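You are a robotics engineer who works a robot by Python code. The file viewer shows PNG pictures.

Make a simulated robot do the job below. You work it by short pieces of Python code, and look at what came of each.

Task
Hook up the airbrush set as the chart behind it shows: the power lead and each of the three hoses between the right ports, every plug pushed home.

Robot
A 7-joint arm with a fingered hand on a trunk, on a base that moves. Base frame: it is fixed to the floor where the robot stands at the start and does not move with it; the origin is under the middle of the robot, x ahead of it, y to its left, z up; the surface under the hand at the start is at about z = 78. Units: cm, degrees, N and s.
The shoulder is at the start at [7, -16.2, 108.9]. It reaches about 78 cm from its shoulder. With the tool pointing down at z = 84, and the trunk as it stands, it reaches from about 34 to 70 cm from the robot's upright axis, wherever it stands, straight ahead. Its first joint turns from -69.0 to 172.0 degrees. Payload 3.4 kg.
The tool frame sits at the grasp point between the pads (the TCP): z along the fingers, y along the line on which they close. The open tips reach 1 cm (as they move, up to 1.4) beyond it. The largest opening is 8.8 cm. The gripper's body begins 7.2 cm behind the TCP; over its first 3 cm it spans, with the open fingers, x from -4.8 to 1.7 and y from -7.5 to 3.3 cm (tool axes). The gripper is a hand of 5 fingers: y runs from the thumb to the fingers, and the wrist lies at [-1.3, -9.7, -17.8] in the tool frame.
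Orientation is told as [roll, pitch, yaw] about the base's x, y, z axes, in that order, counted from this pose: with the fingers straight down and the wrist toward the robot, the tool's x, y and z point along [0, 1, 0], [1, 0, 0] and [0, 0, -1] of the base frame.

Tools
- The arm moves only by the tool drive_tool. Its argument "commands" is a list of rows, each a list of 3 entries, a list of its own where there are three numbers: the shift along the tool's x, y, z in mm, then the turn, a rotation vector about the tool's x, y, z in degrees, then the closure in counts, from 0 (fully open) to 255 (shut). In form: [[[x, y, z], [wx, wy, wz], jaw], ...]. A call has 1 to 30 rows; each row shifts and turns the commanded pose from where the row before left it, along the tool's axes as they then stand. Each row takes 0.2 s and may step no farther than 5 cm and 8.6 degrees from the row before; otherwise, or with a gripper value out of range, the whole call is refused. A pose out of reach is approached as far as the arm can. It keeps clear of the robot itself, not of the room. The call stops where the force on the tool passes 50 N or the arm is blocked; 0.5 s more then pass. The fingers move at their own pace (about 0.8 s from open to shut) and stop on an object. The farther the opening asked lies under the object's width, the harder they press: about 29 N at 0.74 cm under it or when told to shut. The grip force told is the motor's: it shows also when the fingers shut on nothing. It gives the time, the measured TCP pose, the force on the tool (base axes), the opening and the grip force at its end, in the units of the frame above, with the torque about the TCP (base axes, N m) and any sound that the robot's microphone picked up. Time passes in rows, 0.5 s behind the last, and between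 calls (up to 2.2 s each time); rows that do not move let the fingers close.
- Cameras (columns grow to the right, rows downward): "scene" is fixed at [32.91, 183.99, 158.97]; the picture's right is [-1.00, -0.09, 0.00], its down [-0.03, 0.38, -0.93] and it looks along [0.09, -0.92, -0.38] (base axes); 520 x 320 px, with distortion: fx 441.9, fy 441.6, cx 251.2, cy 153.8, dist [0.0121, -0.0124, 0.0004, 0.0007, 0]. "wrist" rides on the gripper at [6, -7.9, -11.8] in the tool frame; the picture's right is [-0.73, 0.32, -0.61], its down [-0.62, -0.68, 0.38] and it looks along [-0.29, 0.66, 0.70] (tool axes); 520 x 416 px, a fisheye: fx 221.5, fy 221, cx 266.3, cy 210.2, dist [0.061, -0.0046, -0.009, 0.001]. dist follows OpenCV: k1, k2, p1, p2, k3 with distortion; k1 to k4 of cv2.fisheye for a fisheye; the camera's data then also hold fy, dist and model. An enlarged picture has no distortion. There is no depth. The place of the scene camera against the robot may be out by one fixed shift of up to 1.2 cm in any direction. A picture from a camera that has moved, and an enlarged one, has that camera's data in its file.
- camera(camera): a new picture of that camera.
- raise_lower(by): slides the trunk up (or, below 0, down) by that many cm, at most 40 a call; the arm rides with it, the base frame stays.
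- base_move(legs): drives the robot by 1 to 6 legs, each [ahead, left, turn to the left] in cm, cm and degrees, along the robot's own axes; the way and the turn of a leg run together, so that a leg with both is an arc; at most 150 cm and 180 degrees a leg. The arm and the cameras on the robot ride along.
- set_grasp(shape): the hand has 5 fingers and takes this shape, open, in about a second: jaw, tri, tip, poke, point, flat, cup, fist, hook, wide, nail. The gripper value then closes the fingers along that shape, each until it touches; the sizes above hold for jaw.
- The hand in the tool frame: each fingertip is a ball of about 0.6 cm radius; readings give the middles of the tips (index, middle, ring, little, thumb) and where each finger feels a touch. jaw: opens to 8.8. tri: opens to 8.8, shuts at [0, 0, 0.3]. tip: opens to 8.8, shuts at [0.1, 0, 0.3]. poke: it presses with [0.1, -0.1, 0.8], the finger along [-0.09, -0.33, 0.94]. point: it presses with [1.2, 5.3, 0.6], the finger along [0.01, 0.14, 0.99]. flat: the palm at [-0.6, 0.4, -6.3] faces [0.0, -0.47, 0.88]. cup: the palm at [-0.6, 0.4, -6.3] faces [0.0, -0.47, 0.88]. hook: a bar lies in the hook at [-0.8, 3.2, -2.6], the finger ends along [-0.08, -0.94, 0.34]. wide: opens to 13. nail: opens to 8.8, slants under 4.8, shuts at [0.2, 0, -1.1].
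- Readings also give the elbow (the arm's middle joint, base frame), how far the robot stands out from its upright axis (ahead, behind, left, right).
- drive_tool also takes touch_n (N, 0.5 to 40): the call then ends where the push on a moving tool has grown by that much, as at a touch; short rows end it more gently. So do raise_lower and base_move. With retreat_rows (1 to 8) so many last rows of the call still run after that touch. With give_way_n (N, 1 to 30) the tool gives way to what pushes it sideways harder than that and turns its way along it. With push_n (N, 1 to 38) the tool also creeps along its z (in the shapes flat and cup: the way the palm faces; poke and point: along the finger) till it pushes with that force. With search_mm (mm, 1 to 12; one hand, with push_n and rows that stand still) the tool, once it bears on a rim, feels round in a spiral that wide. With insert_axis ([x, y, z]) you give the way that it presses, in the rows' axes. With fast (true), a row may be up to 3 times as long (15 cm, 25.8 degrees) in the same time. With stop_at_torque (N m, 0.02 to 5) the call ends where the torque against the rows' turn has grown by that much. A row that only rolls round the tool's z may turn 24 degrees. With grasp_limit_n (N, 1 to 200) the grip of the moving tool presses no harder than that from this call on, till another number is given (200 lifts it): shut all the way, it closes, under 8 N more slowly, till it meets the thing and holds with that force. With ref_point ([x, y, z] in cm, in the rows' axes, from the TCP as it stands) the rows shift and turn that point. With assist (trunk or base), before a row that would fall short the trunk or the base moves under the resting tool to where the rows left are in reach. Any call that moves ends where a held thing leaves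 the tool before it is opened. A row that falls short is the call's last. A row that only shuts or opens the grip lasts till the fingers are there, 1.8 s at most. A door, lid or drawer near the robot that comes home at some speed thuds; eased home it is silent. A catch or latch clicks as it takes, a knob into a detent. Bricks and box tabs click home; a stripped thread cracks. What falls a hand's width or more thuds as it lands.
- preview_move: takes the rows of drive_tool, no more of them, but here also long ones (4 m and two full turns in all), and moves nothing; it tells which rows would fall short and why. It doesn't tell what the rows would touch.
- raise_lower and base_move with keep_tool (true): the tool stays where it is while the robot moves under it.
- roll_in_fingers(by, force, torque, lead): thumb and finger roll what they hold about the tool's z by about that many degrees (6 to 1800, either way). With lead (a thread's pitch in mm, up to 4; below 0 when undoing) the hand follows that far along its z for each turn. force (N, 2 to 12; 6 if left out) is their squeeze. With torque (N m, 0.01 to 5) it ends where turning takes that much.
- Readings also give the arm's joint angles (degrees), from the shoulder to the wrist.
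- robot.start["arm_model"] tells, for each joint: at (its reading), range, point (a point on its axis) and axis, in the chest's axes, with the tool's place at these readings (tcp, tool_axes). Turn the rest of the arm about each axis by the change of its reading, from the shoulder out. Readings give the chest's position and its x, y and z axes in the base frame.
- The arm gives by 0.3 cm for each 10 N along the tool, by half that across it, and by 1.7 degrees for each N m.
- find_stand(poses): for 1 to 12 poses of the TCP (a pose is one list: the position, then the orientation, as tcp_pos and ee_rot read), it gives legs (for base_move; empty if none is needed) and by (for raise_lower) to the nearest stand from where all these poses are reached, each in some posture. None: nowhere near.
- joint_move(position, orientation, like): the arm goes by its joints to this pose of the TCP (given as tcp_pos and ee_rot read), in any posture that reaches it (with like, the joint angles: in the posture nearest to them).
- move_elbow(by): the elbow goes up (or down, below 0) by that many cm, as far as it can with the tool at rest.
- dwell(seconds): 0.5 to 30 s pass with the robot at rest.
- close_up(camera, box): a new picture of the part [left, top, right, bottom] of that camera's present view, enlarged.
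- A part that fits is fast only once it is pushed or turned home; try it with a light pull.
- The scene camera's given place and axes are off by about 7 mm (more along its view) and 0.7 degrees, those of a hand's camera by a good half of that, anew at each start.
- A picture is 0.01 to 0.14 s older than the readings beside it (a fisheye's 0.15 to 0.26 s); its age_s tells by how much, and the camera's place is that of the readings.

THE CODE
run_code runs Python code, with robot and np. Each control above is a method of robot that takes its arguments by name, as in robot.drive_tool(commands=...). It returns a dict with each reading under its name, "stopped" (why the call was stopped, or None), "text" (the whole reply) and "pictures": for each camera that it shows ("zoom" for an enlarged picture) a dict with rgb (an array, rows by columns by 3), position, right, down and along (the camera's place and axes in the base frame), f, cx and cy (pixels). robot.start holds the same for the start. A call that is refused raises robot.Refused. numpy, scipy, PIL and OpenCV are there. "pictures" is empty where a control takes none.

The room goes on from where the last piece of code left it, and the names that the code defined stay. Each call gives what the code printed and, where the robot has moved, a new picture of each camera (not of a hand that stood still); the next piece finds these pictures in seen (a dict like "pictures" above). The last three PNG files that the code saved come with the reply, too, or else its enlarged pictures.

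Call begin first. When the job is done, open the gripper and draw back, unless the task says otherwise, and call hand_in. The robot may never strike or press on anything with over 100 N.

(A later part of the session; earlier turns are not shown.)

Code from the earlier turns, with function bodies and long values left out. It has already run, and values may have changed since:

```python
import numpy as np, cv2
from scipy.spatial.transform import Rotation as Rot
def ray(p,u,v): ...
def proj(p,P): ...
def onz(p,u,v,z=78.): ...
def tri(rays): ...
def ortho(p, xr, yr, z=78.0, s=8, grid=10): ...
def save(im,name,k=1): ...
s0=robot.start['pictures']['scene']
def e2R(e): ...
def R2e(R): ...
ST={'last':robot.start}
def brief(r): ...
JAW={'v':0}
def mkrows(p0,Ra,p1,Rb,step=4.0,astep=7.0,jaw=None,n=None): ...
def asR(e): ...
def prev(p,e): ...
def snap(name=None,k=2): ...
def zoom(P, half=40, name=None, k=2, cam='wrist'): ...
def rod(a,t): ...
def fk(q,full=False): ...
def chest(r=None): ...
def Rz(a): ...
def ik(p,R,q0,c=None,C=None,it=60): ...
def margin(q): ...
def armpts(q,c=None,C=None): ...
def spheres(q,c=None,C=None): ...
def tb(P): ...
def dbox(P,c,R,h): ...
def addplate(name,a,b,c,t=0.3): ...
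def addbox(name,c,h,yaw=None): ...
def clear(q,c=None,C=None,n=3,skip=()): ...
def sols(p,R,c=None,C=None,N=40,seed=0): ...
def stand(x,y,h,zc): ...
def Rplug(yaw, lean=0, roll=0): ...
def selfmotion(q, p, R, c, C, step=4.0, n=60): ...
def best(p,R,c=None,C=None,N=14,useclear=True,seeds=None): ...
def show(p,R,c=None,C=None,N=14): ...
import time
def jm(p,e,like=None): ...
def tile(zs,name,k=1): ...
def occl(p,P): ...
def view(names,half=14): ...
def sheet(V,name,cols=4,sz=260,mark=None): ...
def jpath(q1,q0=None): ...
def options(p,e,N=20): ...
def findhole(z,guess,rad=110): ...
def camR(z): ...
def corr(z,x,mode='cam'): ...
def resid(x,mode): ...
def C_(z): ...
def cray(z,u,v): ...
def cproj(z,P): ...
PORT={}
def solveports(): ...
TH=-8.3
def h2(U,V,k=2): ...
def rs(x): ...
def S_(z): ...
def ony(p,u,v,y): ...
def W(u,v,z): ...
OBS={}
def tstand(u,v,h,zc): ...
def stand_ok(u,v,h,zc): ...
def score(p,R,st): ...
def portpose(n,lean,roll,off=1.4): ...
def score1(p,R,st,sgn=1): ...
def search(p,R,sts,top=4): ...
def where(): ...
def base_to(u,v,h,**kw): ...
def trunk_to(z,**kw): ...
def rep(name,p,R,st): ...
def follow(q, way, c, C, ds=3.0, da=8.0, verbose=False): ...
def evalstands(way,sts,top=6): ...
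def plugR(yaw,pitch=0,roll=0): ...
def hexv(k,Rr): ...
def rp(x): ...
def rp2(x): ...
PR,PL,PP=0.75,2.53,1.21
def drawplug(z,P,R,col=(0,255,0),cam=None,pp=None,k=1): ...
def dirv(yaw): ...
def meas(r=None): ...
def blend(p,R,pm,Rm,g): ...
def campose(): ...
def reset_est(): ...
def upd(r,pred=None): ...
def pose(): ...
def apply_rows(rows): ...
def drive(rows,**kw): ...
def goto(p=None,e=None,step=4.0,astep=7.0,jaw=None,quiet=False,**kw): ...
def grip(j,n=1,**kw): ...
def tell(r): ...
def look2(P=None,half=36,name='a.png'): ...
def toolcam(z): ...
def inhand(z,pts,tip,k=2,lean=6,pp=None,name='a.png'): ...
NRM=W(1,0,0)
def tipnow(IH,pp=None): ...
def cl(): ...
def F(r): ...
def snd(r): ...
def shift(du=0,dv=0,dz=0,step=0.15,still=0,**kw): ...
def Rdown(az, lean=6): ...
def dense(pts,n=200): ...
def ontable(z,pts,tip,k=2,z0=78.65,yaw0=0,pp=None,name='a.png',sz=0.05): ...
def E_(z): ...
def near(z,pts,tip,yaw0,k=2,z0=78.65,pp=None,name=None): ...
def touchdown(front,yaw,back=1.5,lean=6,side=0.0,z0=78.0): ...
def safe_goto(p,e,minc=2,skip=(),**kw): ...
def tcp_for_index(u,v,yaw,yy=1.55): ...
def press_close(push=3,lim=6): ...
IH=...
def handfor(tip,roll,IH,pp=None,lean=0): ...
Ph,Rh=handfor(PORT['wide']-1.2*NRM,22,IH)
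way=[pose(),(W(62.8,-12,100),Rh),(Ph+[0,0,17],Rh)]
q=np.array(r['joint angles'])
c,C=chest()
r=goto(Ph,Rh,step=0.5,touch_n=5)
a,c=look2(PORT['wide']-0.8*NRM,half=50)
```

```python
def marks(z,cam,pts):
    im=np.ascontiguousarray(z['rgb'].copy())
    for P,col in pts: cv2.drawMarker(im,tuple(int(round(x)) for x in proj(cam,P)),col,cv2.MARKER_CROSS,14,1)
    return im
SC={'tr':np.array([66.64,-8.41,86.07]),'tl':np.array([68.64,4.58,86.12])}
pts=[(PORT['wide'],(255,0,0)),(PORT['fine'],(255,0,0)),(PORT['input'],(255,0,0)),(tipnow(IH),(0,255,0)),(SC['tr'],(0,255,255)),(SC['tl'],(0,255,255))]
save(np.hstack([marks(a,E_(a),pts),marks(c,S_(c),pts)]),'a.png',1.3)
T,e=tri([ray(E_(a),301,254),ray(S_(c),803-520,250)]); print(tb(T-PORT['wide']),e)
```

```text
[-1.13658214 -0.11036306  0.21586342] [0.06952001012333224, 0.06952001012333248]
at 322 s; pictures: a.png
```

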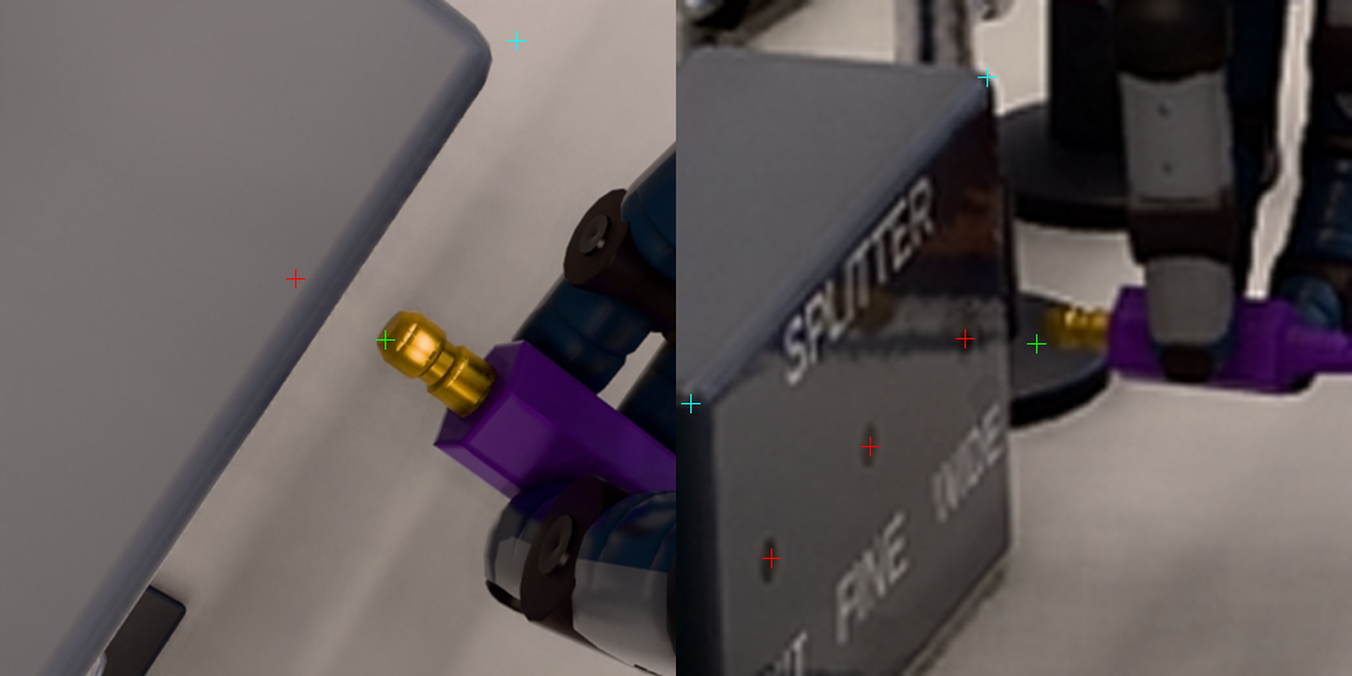

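```python
r=shift(0.7,0.17,-0.2,step=0.25,touch_n=3)
a,c=look2(PORT['wide']-0.5*NRM,half=50,name='a.png')
r=shift(0.95,0,0,step=0.1,touch_n=4.5,still=3)
a,c=look2(PORT['wide']-0.5*NRM,half=50,name='b.png'); print(tb(tipnow(IH)-PORT['wide']))
```

```text
stop: None | tcp [63.92  3.19 82.72] F [ 0.3  0.3 -0.6] w 0.9 ff 14.0 []
stop: None | tcp [64.85  3.16 82.71] F [-1.8 -0.5  0.6] w 0.82 ff 14.4 []
[ 0.52818106  0.13827279 -0.26016214]
at 326 s; pictures: scene, wrist, a.png, b.png
```

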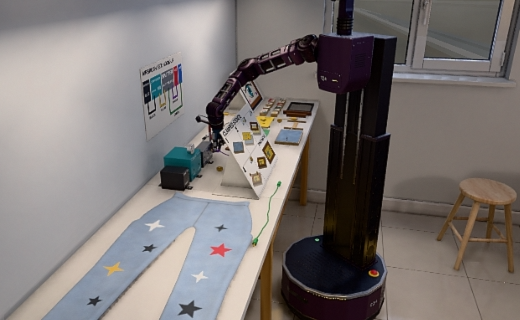

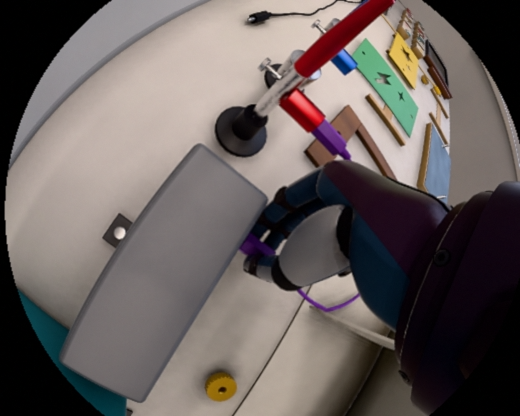

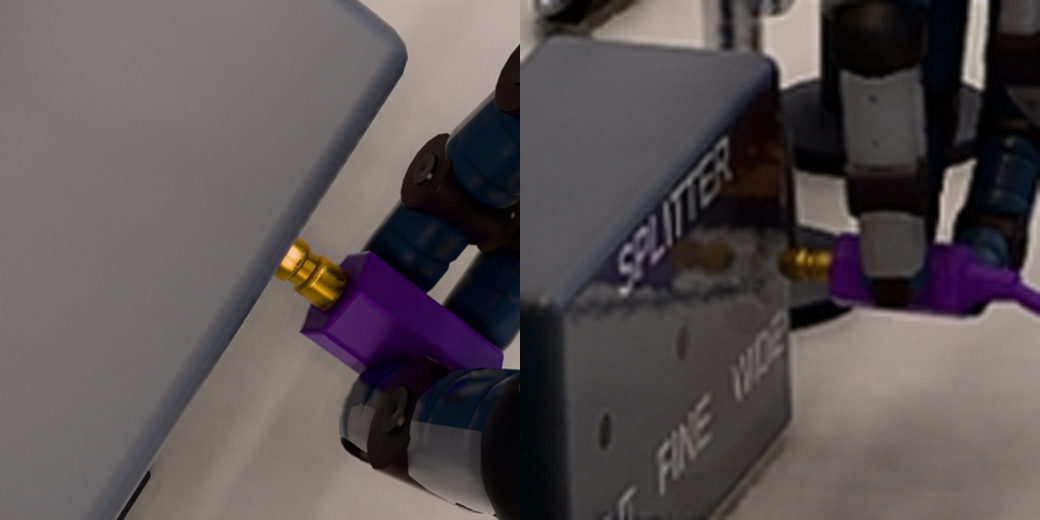

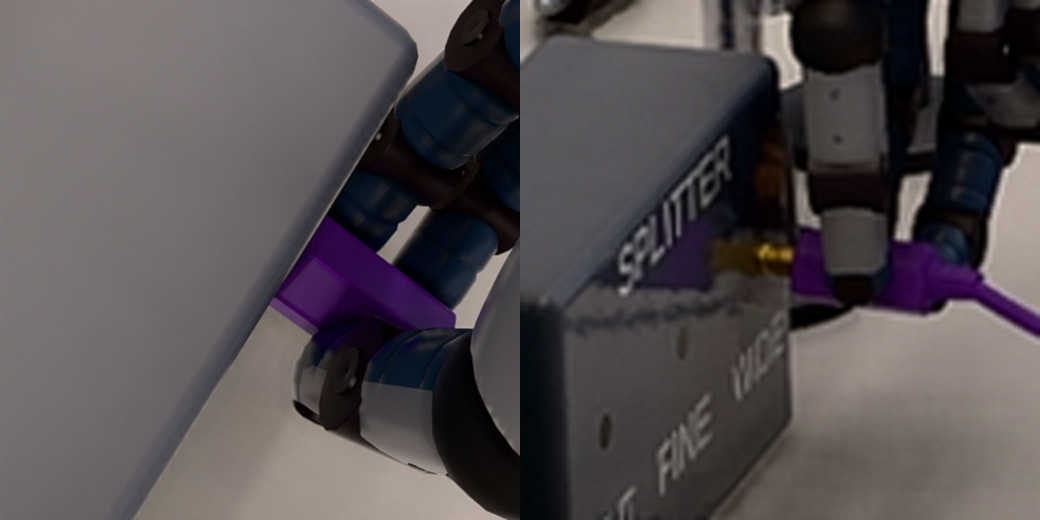

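```python
r=shift(0.2,0,0.1,step=0.15)
r=grip(255,1,grasp_limit_n=24)
def push_home(n=8,lim=19,d=0.17):
    for i in range(n):
        r=shift(d,0,0,step=0.2,still=3)
        if F(r)[0]<-lim or snd(r) or r['stopped']: break
    tell(r); return r
r=push_home()
a,c=look2(PORT['wide']-0.5*NRM,half=50,name='b.png'); print(tb(tipnow(IH)-PORT['wide']))
```

```text
stop: None | tcp [65.    3.15 82.82] F [-4.7 -1.1 -0.4] w 0.8 ff 14.4 []
stop: None | tcp [65.13  3.16 82.85] F [-3.2 -1.3 -1. ] w 0.59 ff 24.3 []
stop: None | tcp [65.25  3.14 82.86] F [-4.7 -0.3 -1.3] w 0.59 ff 24.4 []
stop: None | tcp [65.37  3.1  82.86] F [-7.6 -0.3 -1.9] w 0.59 ff 24.3 []
stop: None | tcp [65.5   3.11 82.85] F [-9.  -1.2 -0.2] w 0.58 ff 23.5 []
stop: None | tcp [65.61  3.08 82.85] F [-11.8  -0.5  -1.2] w 0.58 ff 23.8 []
stop: None | tcp [65.76  3.11 82.82] F [-7.5 -1.2  0.5] w 0.63 ff 24.0 ['heard: snap']
w 0.63 ff 24.0 F [-7.6, -0.1, 0.5] tips [[0.49, 0.87, 0.28], [-0.82, 0.84, 0.34], [-0.05, -1.09, 0.13]] touch [[0.46, 0.59, 0.23], [-0.78, 0.58, 0.34], None, None, [-0.07, -0.73, 0.33]] ['heard: snap']
[ 1.43607982  0.10355415 -0.15827793]
at 333 s; pictures: scene, wrist, b.png
```

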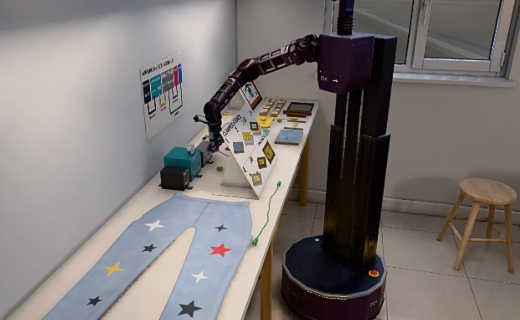

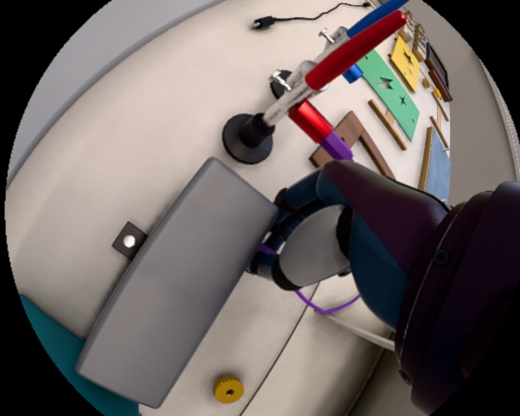

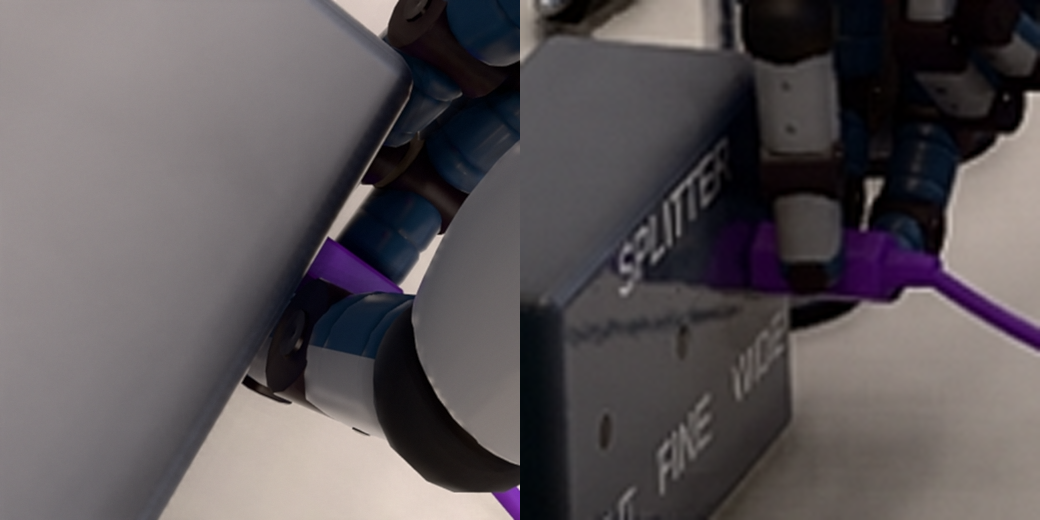

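```python
def pulltest():
    r=grip(255,1,grasp_limit_n=16); ok=False
    for i in range(8):
        r=shift(-0.13,0,0,step=0.15,still=3)
        if F(r)[0]>2.5: ok=True; break
    print('holds' if ok else 'NO RESISTANCE'); return ok
def letgo(j=178):
    r=shift(0.12,0,0,still=1); r=grip(j,2); tell(r)
    r=shift(-0.5,0,0.0,step=0.25,touch_n=4)
    p0,Rn=pose(); r=goto(p0-Rn[:,2]*1.2+[0,0,1.8],None,step=0.6,touch_n=4)
    return r
assert pulltest()
r=letgo(); assert not r['stopped']
a,c=look2(PORT['wide']-1.0*NRM,half=50,name='a.png')
trunk_to(144.5); cl()
p=snap('b.png')
```

```text
stop: None | tcp [65.66  3.12 82.79] F [-7.9  0.3 -0.4] w 0.58 ff 16.0 []
stop: None | tcp [65.59  3.11 82.79] F [-5.6 -1.1 -0.5] w 0.64 ff 16.1 []
stop: None | tcp [65.49  3.12 82.81] F [-2.8 -0.5 -1.3] w 0.64 ff 15.9 []
stop: None | tcp [65.41  3.13 82.84] F [-0.6 -1.3 -1.2] w 0.65 ff 16.3 []
stop: None | tcp [65.37  3.16 82.81] F [ 2.9 -0.7 -1.6] w 0.65 ff 16.4 []
holds
stop: None | tcp [65.51  3.17 82.78] F [ 2.3 -0.2  0.2] w 0.67 ff 15.3 []
w 2.75 ff 0.0 F [-0.1, -0.4, 0.2] tips [[0.75, 1.93, 0.32], [-0.84, 1.91, 0.26], [0.06, -2.07, 0.23]] touch None []
stop: None | tcp [65.02  3.16 82.8 ] F [-0.   0.3 -0.4] w 2.75 ff 0.0 []
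t 343.1 stop None pos [64.87, -6.52, 85.73] rot [-1.2, 22.1, -101.9] F [0.0, 0.7, -0.7] T [0.02, -0.01, 0.01] w 2.75 ff 0.1
   q [53.9, 63.8, -85.8, 77.1, -104.3, 73.5, -18.3] elb [50.38, -21.43, 119.96] base [6.28, -4.4, 43.1] chest [6.65, -4.28, 129.1]
t 345.4 stop None pos [64.86, -6.6, 101.05] rot [-1.3, 22.1, -101.9] F [-0.2, 0.4, 0.6] T [0.03, -0.03, -0.03] w 2.75 ff 0.1
   q [55.5, 64.3, -87.5, 77.8, -103.5, 73.5, -18.1] elb [50.32, -21.46, 135.22] base [6.28, -4.4, 43.1] chest [6.59, -4.3, 144.11]
[(9.0, 'fing', 'sign'), (9.0, 'palm', 'sign'), (10.3, 'cam', 'wall'), (10.6, 'fing', 'red')]
at 345 s; pictures: scene, wrist, a.png, b.png
```

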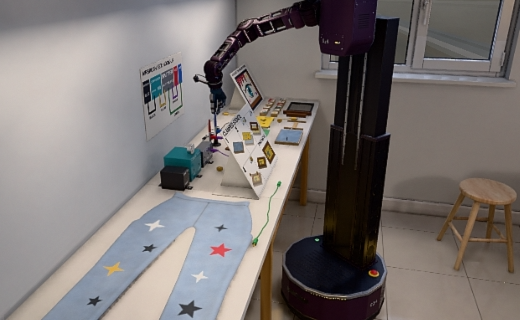

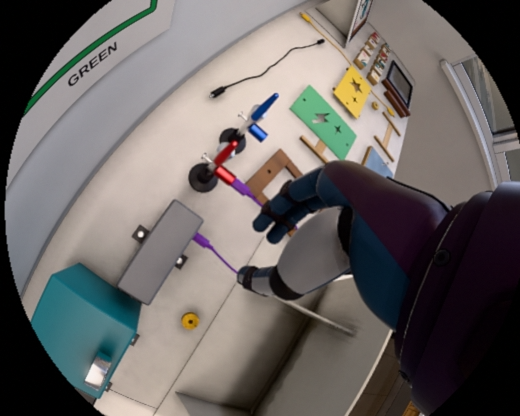

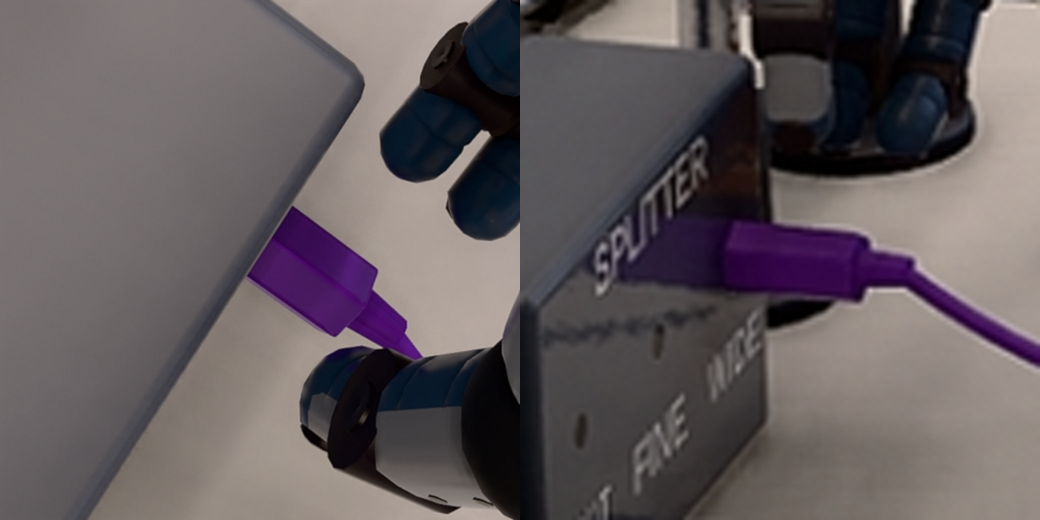

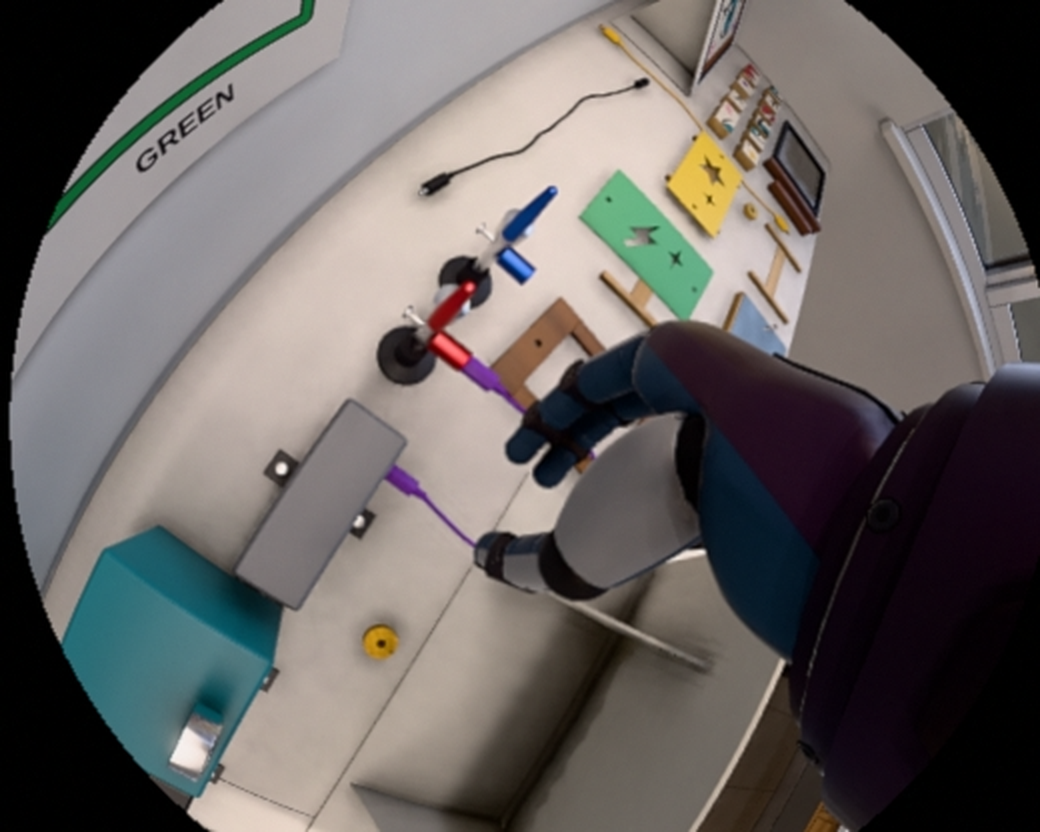

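```python
for uv in [(1100,598),(1143,672),(1276,678),(1222,605)]: print('stool foot',np.round(tb(onz(S_(s0),uv[0]/2.5,uv[1]/2.5,0)),0))
print('far leg',np.round(tb(onz(S_(s0),759/2.5,513/2.5,0)),0),'far wall',np.round(tb(onz(S_(s0),900/2.5,528/2.5,0)),0))
del OBS['signback']
addbox('fin1',W(49,4.0,84),[6,0.3,6]); addbox('fin2',W(49,30.7,84),[6,0.3,6])
print(tb([53.5,-79,78]),tb([67,-81,102]))
Py=W(37.3,-65.3,79)
way=[(Py+[0,0,6],Rplug(TH+188,0,0)),(Py,Rplug(TH+188,0,0)),(W(40,-66,84),Rplug(TH+200,0,25)),(W(47,-65,86),Rplug(TH+270,0,30)),(W(57,-64,87),Rplug(TH+340,10,30)),(W(68,-63,104),Rplug(TH+360,40,30))]
t0=time.time()
o=evalstands(way,[(u,v,h,z) for u in (2,12,20) for v in (-62,-50,-38) for h in (0,30,60) for z in (122,130)],top=8); print(time.time()-t0)
```

```text
stool foot [-56. -75.   0.]
stool foot [-60. -45.   0.]
stool foot [-89. -49.   0.]
stool foot [-85. -78.   0.]
far leg [  34. -101.    0.] far wall [  -6. -101.    0.]
[ 64.34376959 -70.44948058  78.        ] [ 77.99108015 -70.47972345 102.        ]
   (2, -38, 30, 122) [ 23 105 -91 102  -8  37  36] worst 30 seg 1 (12.2, 'fing', 'eye')
   (2, -38, 30, 130) [ 24  91 -99  89   0  36  26] worst 24 seg 4 (12.2, 'fing', 'eye')
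   (2, -38, 0, 130) [  62   64 -110   85  -47   45   70] worst 23 seg 3 (12.2, 'fing', 'eye')
   (2, -50, 0, 130) [  58   55 -103   97  -72   36  102] worst 21 seg 3 (12.2, 'fing', 'eye')
   (12, -38, 0, 130) [  46   77 -101  103  -60   36   74] worst 19 seg 4 (12.2, 'fing', 'eye')
   (2, -62, 0, 130) [ 50  40 -92 100 -98  40 131] worst 19 seg 3 (12.2, 'fing', 'eye')
   (2, -50, 0, 122) [  74   61 -111  110  -71   39  111] worst 18 seg 4 (12.2, 'fing', 'eye')
   (2, -62, 0, 122) [ 56  45 -87 113 -98  48 142] worst 17 seg 4 (12.2, 'fing', 'eye')
17.44844961166382
at 345 s; pictures: none, as the robot has not moved
```

```python
addbox('farwall',W(30,-108,120),[120,5,120]); addbox('sill',W(-20,-100,92),[60,5,6])
r=safe_goto(W(62,-16,102),Rplug(TH,0,28),step=3)
r=safe_goto(W(50,-28,100),Rplug(TH-80,0,30),step=3)
print(np.round(tb(pose()[0]),1))
# where would the hand be after the drive?
def after(st):
    q=np.array(ST['last']['joint angles']); c,C=tstand(*st); t,R,P=armpts(q,c,C); print(st,'tcp',np.round(tb(t),1),'elbow',np.round(tb(P[3]),1),clear(q,c,C,n=2,skip=('table',)))
u,v,h,zc=where()
for s in np.linspace(0,1,4): after((u+(2-u)*s,v+(-40-v)*s,h,zc))
after((2,-40,25,zc))
```

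```text
t 347.9 stop None pos [59.11, -24.41, 102.08] rot [0.0, 27.9, -98.5] F [-0.6, -0.2, 0.7] T [0.02, 0.01, 0.01] w 2.75 ff 0.0
   q [40.6, 92.8, -92.2, 94.2, -99.7, 46.1, -30.2] elb [44.49, -33.07, 143.03] base [6.28, -4.4, 43.1] chest [6.61, -4.39, 144.02]
t 351.3 stop None pos [45.53, -34.64, 100.12] rot [0.0, 30.0, -178.5] F [-0.8, -0.1, 0.0] T [-0.02, 0.01, 0.0] w 2.75 ff 0.0
   q [28.4, 101.0, -110.8, 105.5, -95.7, 13.4, 44.4] elb [42.01, -35.29, 146.59] base [6.28, -4.4, 43.1] chest [6.56, -4.43, 144.02]
[ 50.  -27.9 100.1]
(np.float64(6.849389239757411), np.float64(-3.447356529617354), 51.400000000000006, 144.02) tcp [ 49.7 -27.7 100.3] elbow [ 46.3 -29.1 146.5] [(20.5, 'flange', 'sign'), (20.8, 'fing', 'sign')]
(np.float64(5.232926159838274), np.float64(-15.631571019744902), 51.400000000000006, 144.02) tcp [ 48.1 -39.9 100.3] elbow [ 44.6 -41.2 146.5] [(21.2, 'fing', 'stud2'), (21.9, 'fing', 'board')]
(np.float64(3.616463079919137), np.float64(-27.815785509872452), 51.400000000000006, 144.02) tcp [ 46.4 -52.1 100.3] elbow [ 43.  -53.4 146.5] [(22.5, 'fing', 'stud2'), (22.9, 'fing', 'board')]
(np.float64(2.0), np.float64(-40.0), 51.400000000000006, 144.02) tcp [ 44.8 -64.3 100.3] elbow [ 41.4 -65.6 146.5] [(28.2, 'cam', 'sill'), (28.8, 'fing', 'board')]
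(2, -40, 25, 144.02) tcp [ 29.6 -80.8 100.3] elbow [ 25.9 -80.5 146.5] [(12.8, 'cam', 'farwall'), (14.8, 'thumb', 'sill')]
at 351 s; pictures: scene, wrist
```

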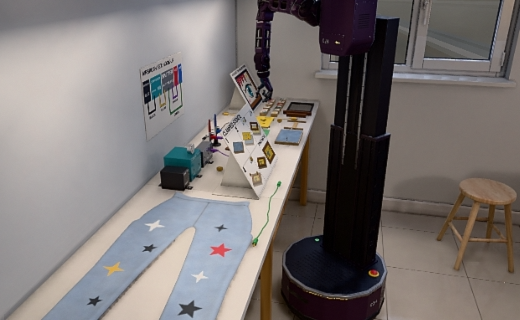

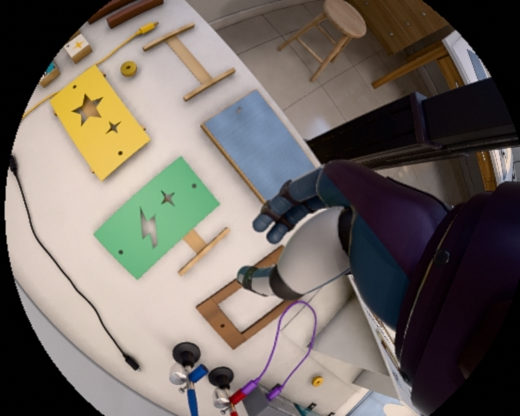

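```python
base_to(2,-37,32); cl()
r=safe_goto(W(39,-65,99),Rplug(TH+188,0,0),step=3); cl()
trunk_to(ST['last']['chest position'][2]-13); cl()
zb=zoom(W(36.8,-65.3,78.7),half=44,name='a.png')
```

```text
t 354.7 stop None pos [22.9, -78.7, 100.14] rot [0.0, 29.9, 161.6] F [0.7, -0.5, -0.7] T [0.0, 0.0, 0.04] w 2.75 ff 0.1
   q [28.3, 101.0, -110.9, 105.5, -95.8, 13.2, 44.4] elb [19.31, -77.91, 146.43] base [-3.48, -36.79, 23.2] chest [-3.35, -37.02, 144.07]
   stand [  1.9 -36.9  31.5 144.1]
[(19.1, 'cam', 'farwall'), (19.5, 'cam', 'sill'), (20.5, 'thumb', 'sill'), (20.7, 'fing', 'sill')]
t 357.8 stop None pos [29.27, -69.84, 99.07] rot [-0.1, 0.0, 89.6] F [-0.8, 0.2, -0.1] T [0.0, 0.04, 0.0] w 2.75 ff 0.1
   q [41.9, 91.0, -116.5, 85.4, 1.5, 38.8, 26.4] elb [22.05, -77.15, 141.66] base [-3.48, -36.79, 23.3] chest [-3.37, -37.02, 144.07]
[(22.1, 'cam', 'sill'), (23.7, 'fore', 'sill'), (23.7, 'wrist', 'sill'), (24.3, 'flange', 'sill')]
t 360.0 stop None pos [29.19, -69.96, 86.18] rot [-0.1, 0.0, 89.7] F [0.7, 0.2, -0.7] T [0.01, 0.02, 0.01] w 2.75 ff 0.2
   q [42.2, 91.1, -116.7, 85.3, 1.3, 38.9, 26.4] elb [21.65, -76.81, 128.39] base [-3.48, -36.79, 23.3] chest [-3.44, -37.07, 131.12]
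[(17.1, 'fore', 'sill'), (17.1, 'wrist', 'sill'), (17.8, 'cam', 'sill'), (20.1, 'flange', 'sill')]
at 360 s; pictures: scene, wrist, a.png
```

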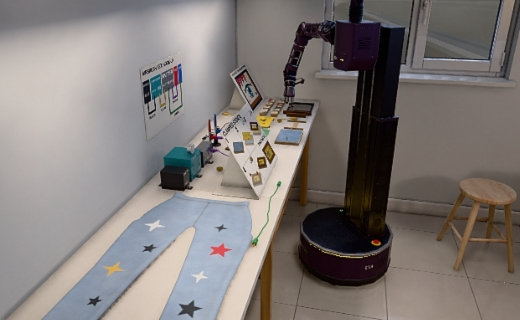

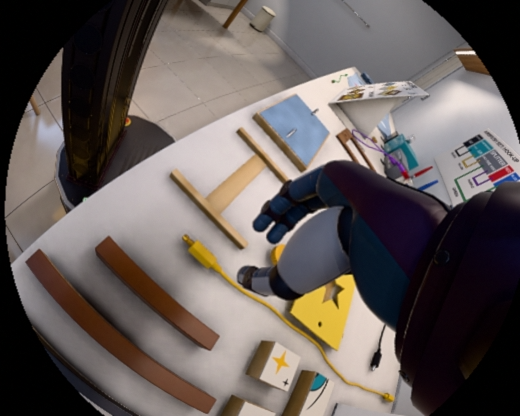

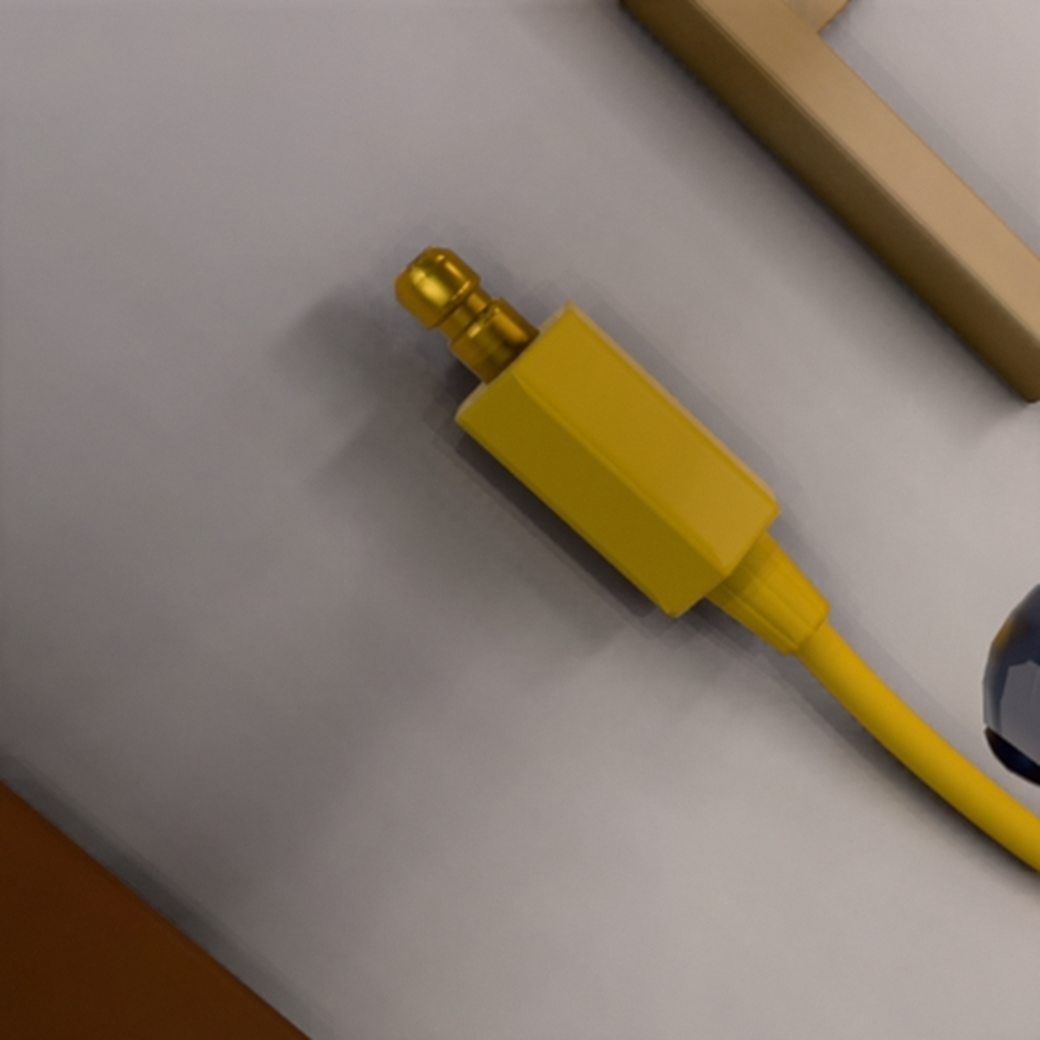

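```python
front,yaw=near(zb,[(2,0,(567,306)),(1,0,(511,371)),(0,0,(456,418)),(2,1,(778,511)),(1,1,(725,574)),(0,1,(677,616))],(409,262),TH+188)
def above(front,yaw,h=2.6,back=1.52,z0=78.0):
    G=front-back*dirv(yaw); Rg=Rplug(yaw,0,0)
    r=safe_goto([G[0],G[1],z0+h+2],Rg,step=1.5,minc=0.5,skip=('table',),quiet=True)
    r=goto([G[0],G[1],z0+h],Rg,step=0.5); cl()
    return zoom(front-0.6*dirv(yaw),half=44,name='a.png')
r=grip(182); z=above(front,yaw)
```

```text
front [ 26.23 -69.43  78.75] table [ 35.97 -64.91  78.75] in tool [2.94 0.44 7.42] yaw,pitch,roll [170.8  -1.9  -3. ] res [ 0.5  1.7 -0.5  0.   0.4  0.6 -0.2 -1.5 -0.  -1.3 -2.  -0.1  1.5  0.7
  1.4 -0.6 -0.1]
t 363.6 stop None pos [27.94, -69.66, 80.62] rot [-0.1, -0.1, 80.8] F [-0.4, -0.3, -0.1] T [0.05, -0.04, 0.01] w 2.63 ff 0.0
   q [32.2, 81.0, -119.2, 77.3, 29.9, 39.4, 8.7] elb [24.02, -75.26, 124.18] base [-3.48, -36.79, 23.3] chest [-3.4, -37.07, 131.12]
[(15.9, 'fore', 'sill'), (15.9, 'wrist', 'sill'), (18.7, 'cam', 'sill'), (18.8, 'fing', 'board')]
at 364 s; pictures: scene, wrist, a.png
```

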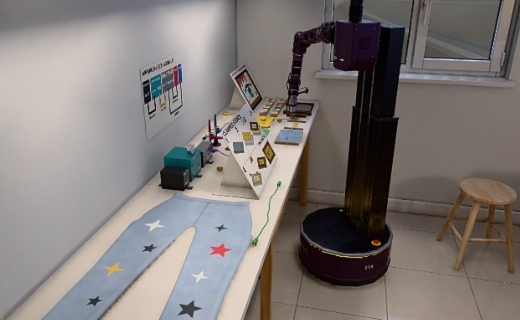

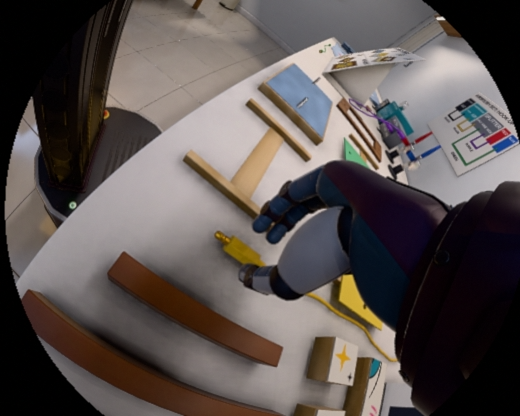

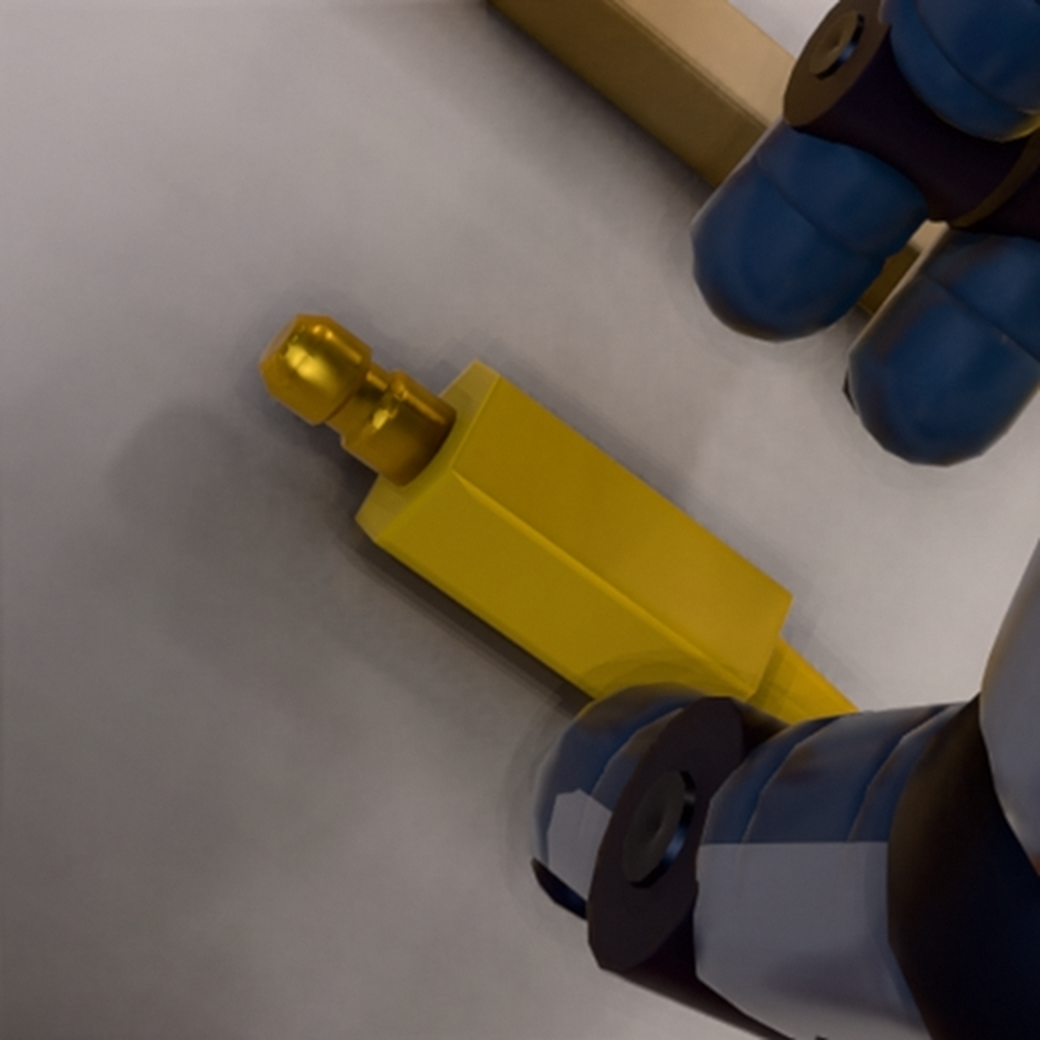

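```python
front,yaw=near(z,[(3,0,(476,359)),(2,0,(501,377)),(1,0,(454,471)),(0,0,(378,545)),(5,0,(356,520)),(2,1,(793,597)),(1,1,(752,697))],(280,338),yaw)
def take(front,yaw,back=1.52,z0=78.0,push=3,side=0.0):
    G=front-back*dirv(yaw)+side*dirv(yaw+90); Rg=Rplug(yaw,0,0)
    goto([G[0],G[1],z0+2.2],Rg,step=0.3,quiet=True)
    r=goto([G[0],G[1],z0+0.5],Rg,step=0.15,touch_n=3,quiet=True); print('tcp',np.round(pose()[0],2),'want',np.round(G,2)); tell(r)
    r=drive([[[0,0,0],[0,0,0],JAW['v']]]*4,push_n=push); print(np.round(pose()[0],2)); tell(r)
    r=press_close(push,14)
    return zoom(pose()[0]+pose()[1]@[1.0,0,0.4],half=36,name='a.png')
a=take(front,yaw)
```

```text
front [ 26.14 -69.6   78.69] table [ 35.91 -65.1   78.69] in tool [ 1.62 -0.19  1.9 ] yaw,pitch,roll [171.7   0.9  -1.3] res [ 0.4  0.8  0.7  0.5 -0.4  0.1 -0.4 -0.6 -0.  -0.3 -0.3  0.6  0.2 -1.2
 -0.3  0.3  0.5  0.3 -0. ]
t 367.0 stop stopped in row 11: the force on the tool changed by as much as was asked; the commanded pose now lies on the row's line, as far along as the tool got pos [27.66, -69.91, 78.99] rot [-0.2, 0.2, 82.0] F [0.7, -0.8, 3.3] T [-0.01, -0.02, -0.02] w 2.67 ff 0.0
   q [29.8, 77.6, -118.9, 73.0, 31.6, 41.0, 7.2] elb [24.14, -74.56, 122.7] base [-3.48, -36.79, 23.3] chest [-3.43, -37.05, 131.12]
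tcp [ 27.57 -69.87  78.97] want [ 27.64 -69.82  78.69]
w 2.67 ff 0.0 F [0.7, -0.8, 3.3] tips [[0.73, 1.75, 0.26], [-0.66, 1.86, 0.31], [0.0, -1.91, 0.2]] touch [[0.99, 1.75, 1.08], [-1.08, 1.7, 1.0], None, None, None] []
[ 27.61 -69.89  79.01]
w 2.66 ff 0.1 F [-0.7, 1.2, 4.4] tips [[0.73, 1.92, 0.35], [-0.71, 1.87, 0.27], [0.0, -1.91, 0.2]] touch [[0.9, 2.02, 0.98], None, None, None, None] []
None [ 37.41 -65.16  79.01]
w 0.87 ff 14.1 F [0.5, -0.7, 2.1] tips [[0.75, 0.89, 0.33], [-0.8, 0.91, 0.25], [0.03, -1.18, 0.21]] touch [[0.65, 0.6, 0.19], [-0.76, 0.6, 0.17], None, None, [-0.03, -0.87, 0.37]] []
at 370 s; pictures: scene, wrist, a.png
```

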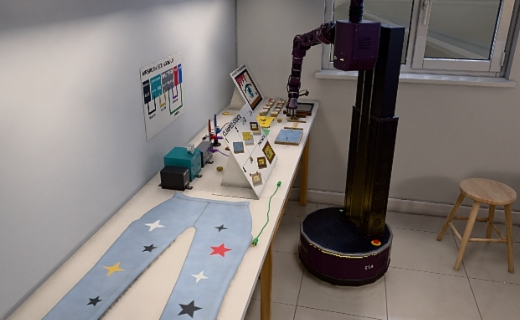

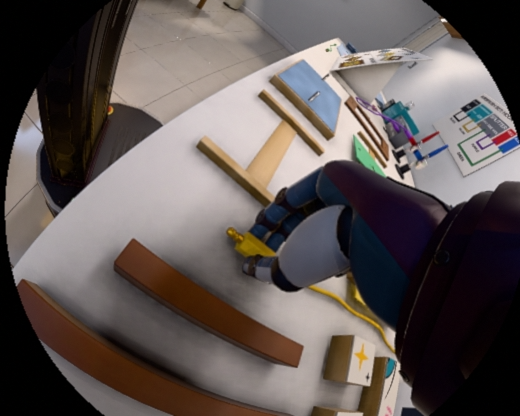

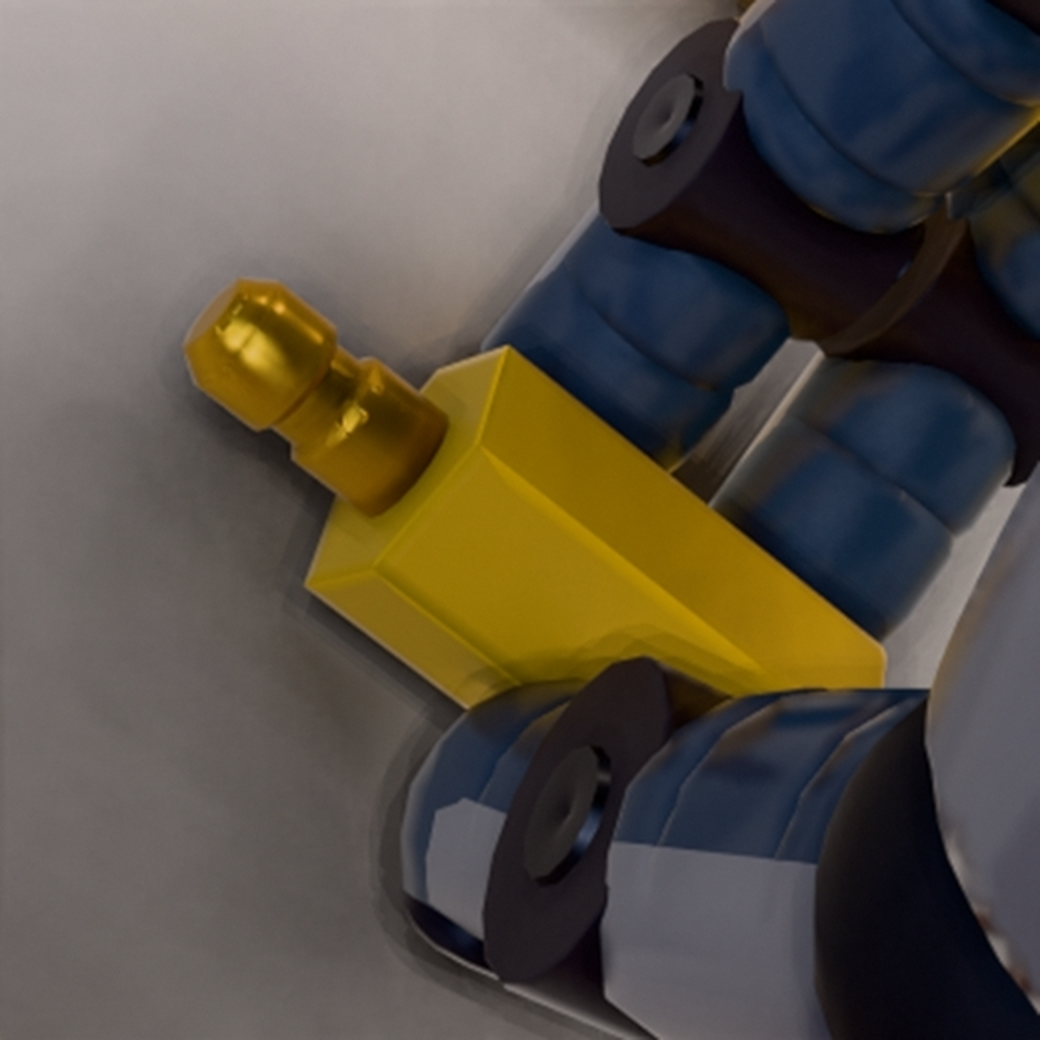

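```python
r=shift(0.5,-0.5,4,step=0.7); tell(r)
r=safe_goto(W(41,-66,87),Rplug(TH+195,0,25),step=1.2,astep=4)
trunk_to(138)
r=safe_goto(W(49,-66,97),Rplug(TH+270,0,30),step=1.2,astep=4); tell(r)
trunk_to(144.5)
p=snap('a.png'); s1=zoom((275,105),half=50,cam='scene',name='b.png')
way=[pose(),(W(57,-65,108),Rplug(TH+330,20,30)),(W(63,-64,120),Rplug(TH+360,40,30)),(W(60,-60,132),Rplug(TH+360,55,30))]
print(follow(np.array(ST['last']['joint angles']),way,*chest(),verbose=True))
```

```text
stop: None | tcp [ 37.91 -65.62  82.98] F [-0.7  0.2 -0.3] w 0.84 ff 14.0 []
w 0.84 ff 14.0 F [-0.7, 0.3, -0.3] tips [[0.75, 0.89, 0.33], [-0.8, 0.91, 0.25], [0.01, -1.25, 0.29]] touch [[0.7, 0.6, 0.24], [-0.85, 0.54, 0.14], None, None, [0.02, -0.78, 0.4]] []
t 373.6 stop None pos [31.29, -71.21, 86.96] rot [0.3, 24.9, 96.9] F [-0.4, -0.2, -0.1] T [-0.01, 0.01, 0.0] w 0.81 ff 14.2
   q [36.9, 94.5, -99.0, 101.5, -78.1, 24.9, 98.2] elb [21.2, -77.22, 130.71] base [-3.48, -36.79, 23.3] chest [-3.4, -37.06, 131.12]
t 375.0 stop None pos [31.21, -71.28, 93.73] rot [0.3, 24.9, 97.0] F [-0.5, -0.3, -0.5] T [0.0, 0.02, 0.02] w 0.81 ff 13.7
   q [37.3, 94.8, -99.3, 101.6, -77.9, 25.1, 97.8] elb [21.24, -77.44, 137.46] base [-3.48, -36.79, 23.3] chest [-3.31, -36.89, 137.83]
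t 379.5 stop None pos [38.97, -72.45, 97.2] rot [0.1, 30.1, 171.9] F [0.5, 0.0, -0.1] T [0.01, -0.02, -0.04] w 0.82 ff 14.4
   q [40.3, 93.6, -88.5, 98.2, -89.5, 47.6, 34.4] elb [22.22, -76.84, 137.12] base [-3.48, -36.79, 23.3] chest [-3.31, -36.88, 137.83]
w 0.82 ff 14.4 F [0.5, 0.0, -0.1] tips [[0.75, 0.89, 0.33], [-0.68, 0.9, 0.3], [0.0, -1.21, 0.2]] touch [[0.69, 0.59, 0.22], [-0.78, 0.59, 0.09], None, None, [-0.03, -0.75, 0.2]] []
t 381.1 stop None pos [39.19, -72.43, 103.86] rot [0.1, 30.1, 172.0] F [0.4, 0.6, 0.2] T [0.01, -0.01, 0.02] w 0.82 ff 14.3
   q [40.1, 93.5, -88.3, 97.9, -89.3, 47.6, 34.2] elb [22.15, -76.87, 143.6] base [-3.48, -36.79, 23.3] chest [-3.35, -37.03, 144.41]
     0 [  -7   94  -34  100 -116   54    7] 27 (23.4, 'cam', 'wall')
     1 [  10  108  -47  108 -127   43    3] 36 (22.3, 'cam', 'wall')
     2 [  17  122  -41  129 -133   57   26] 15 (26.6, 'upper', 'farwall')
((14.515550721531241, 2), (22.3, 'cam', 'wall'), array([  16.74373025,  121.82959483,  -41.21453969,  129.48444928,
       -132.82319512,   56.6797301 ,   25.99947527]))
at 381 s; pictures: scene, wrist, a.png, b.png
```

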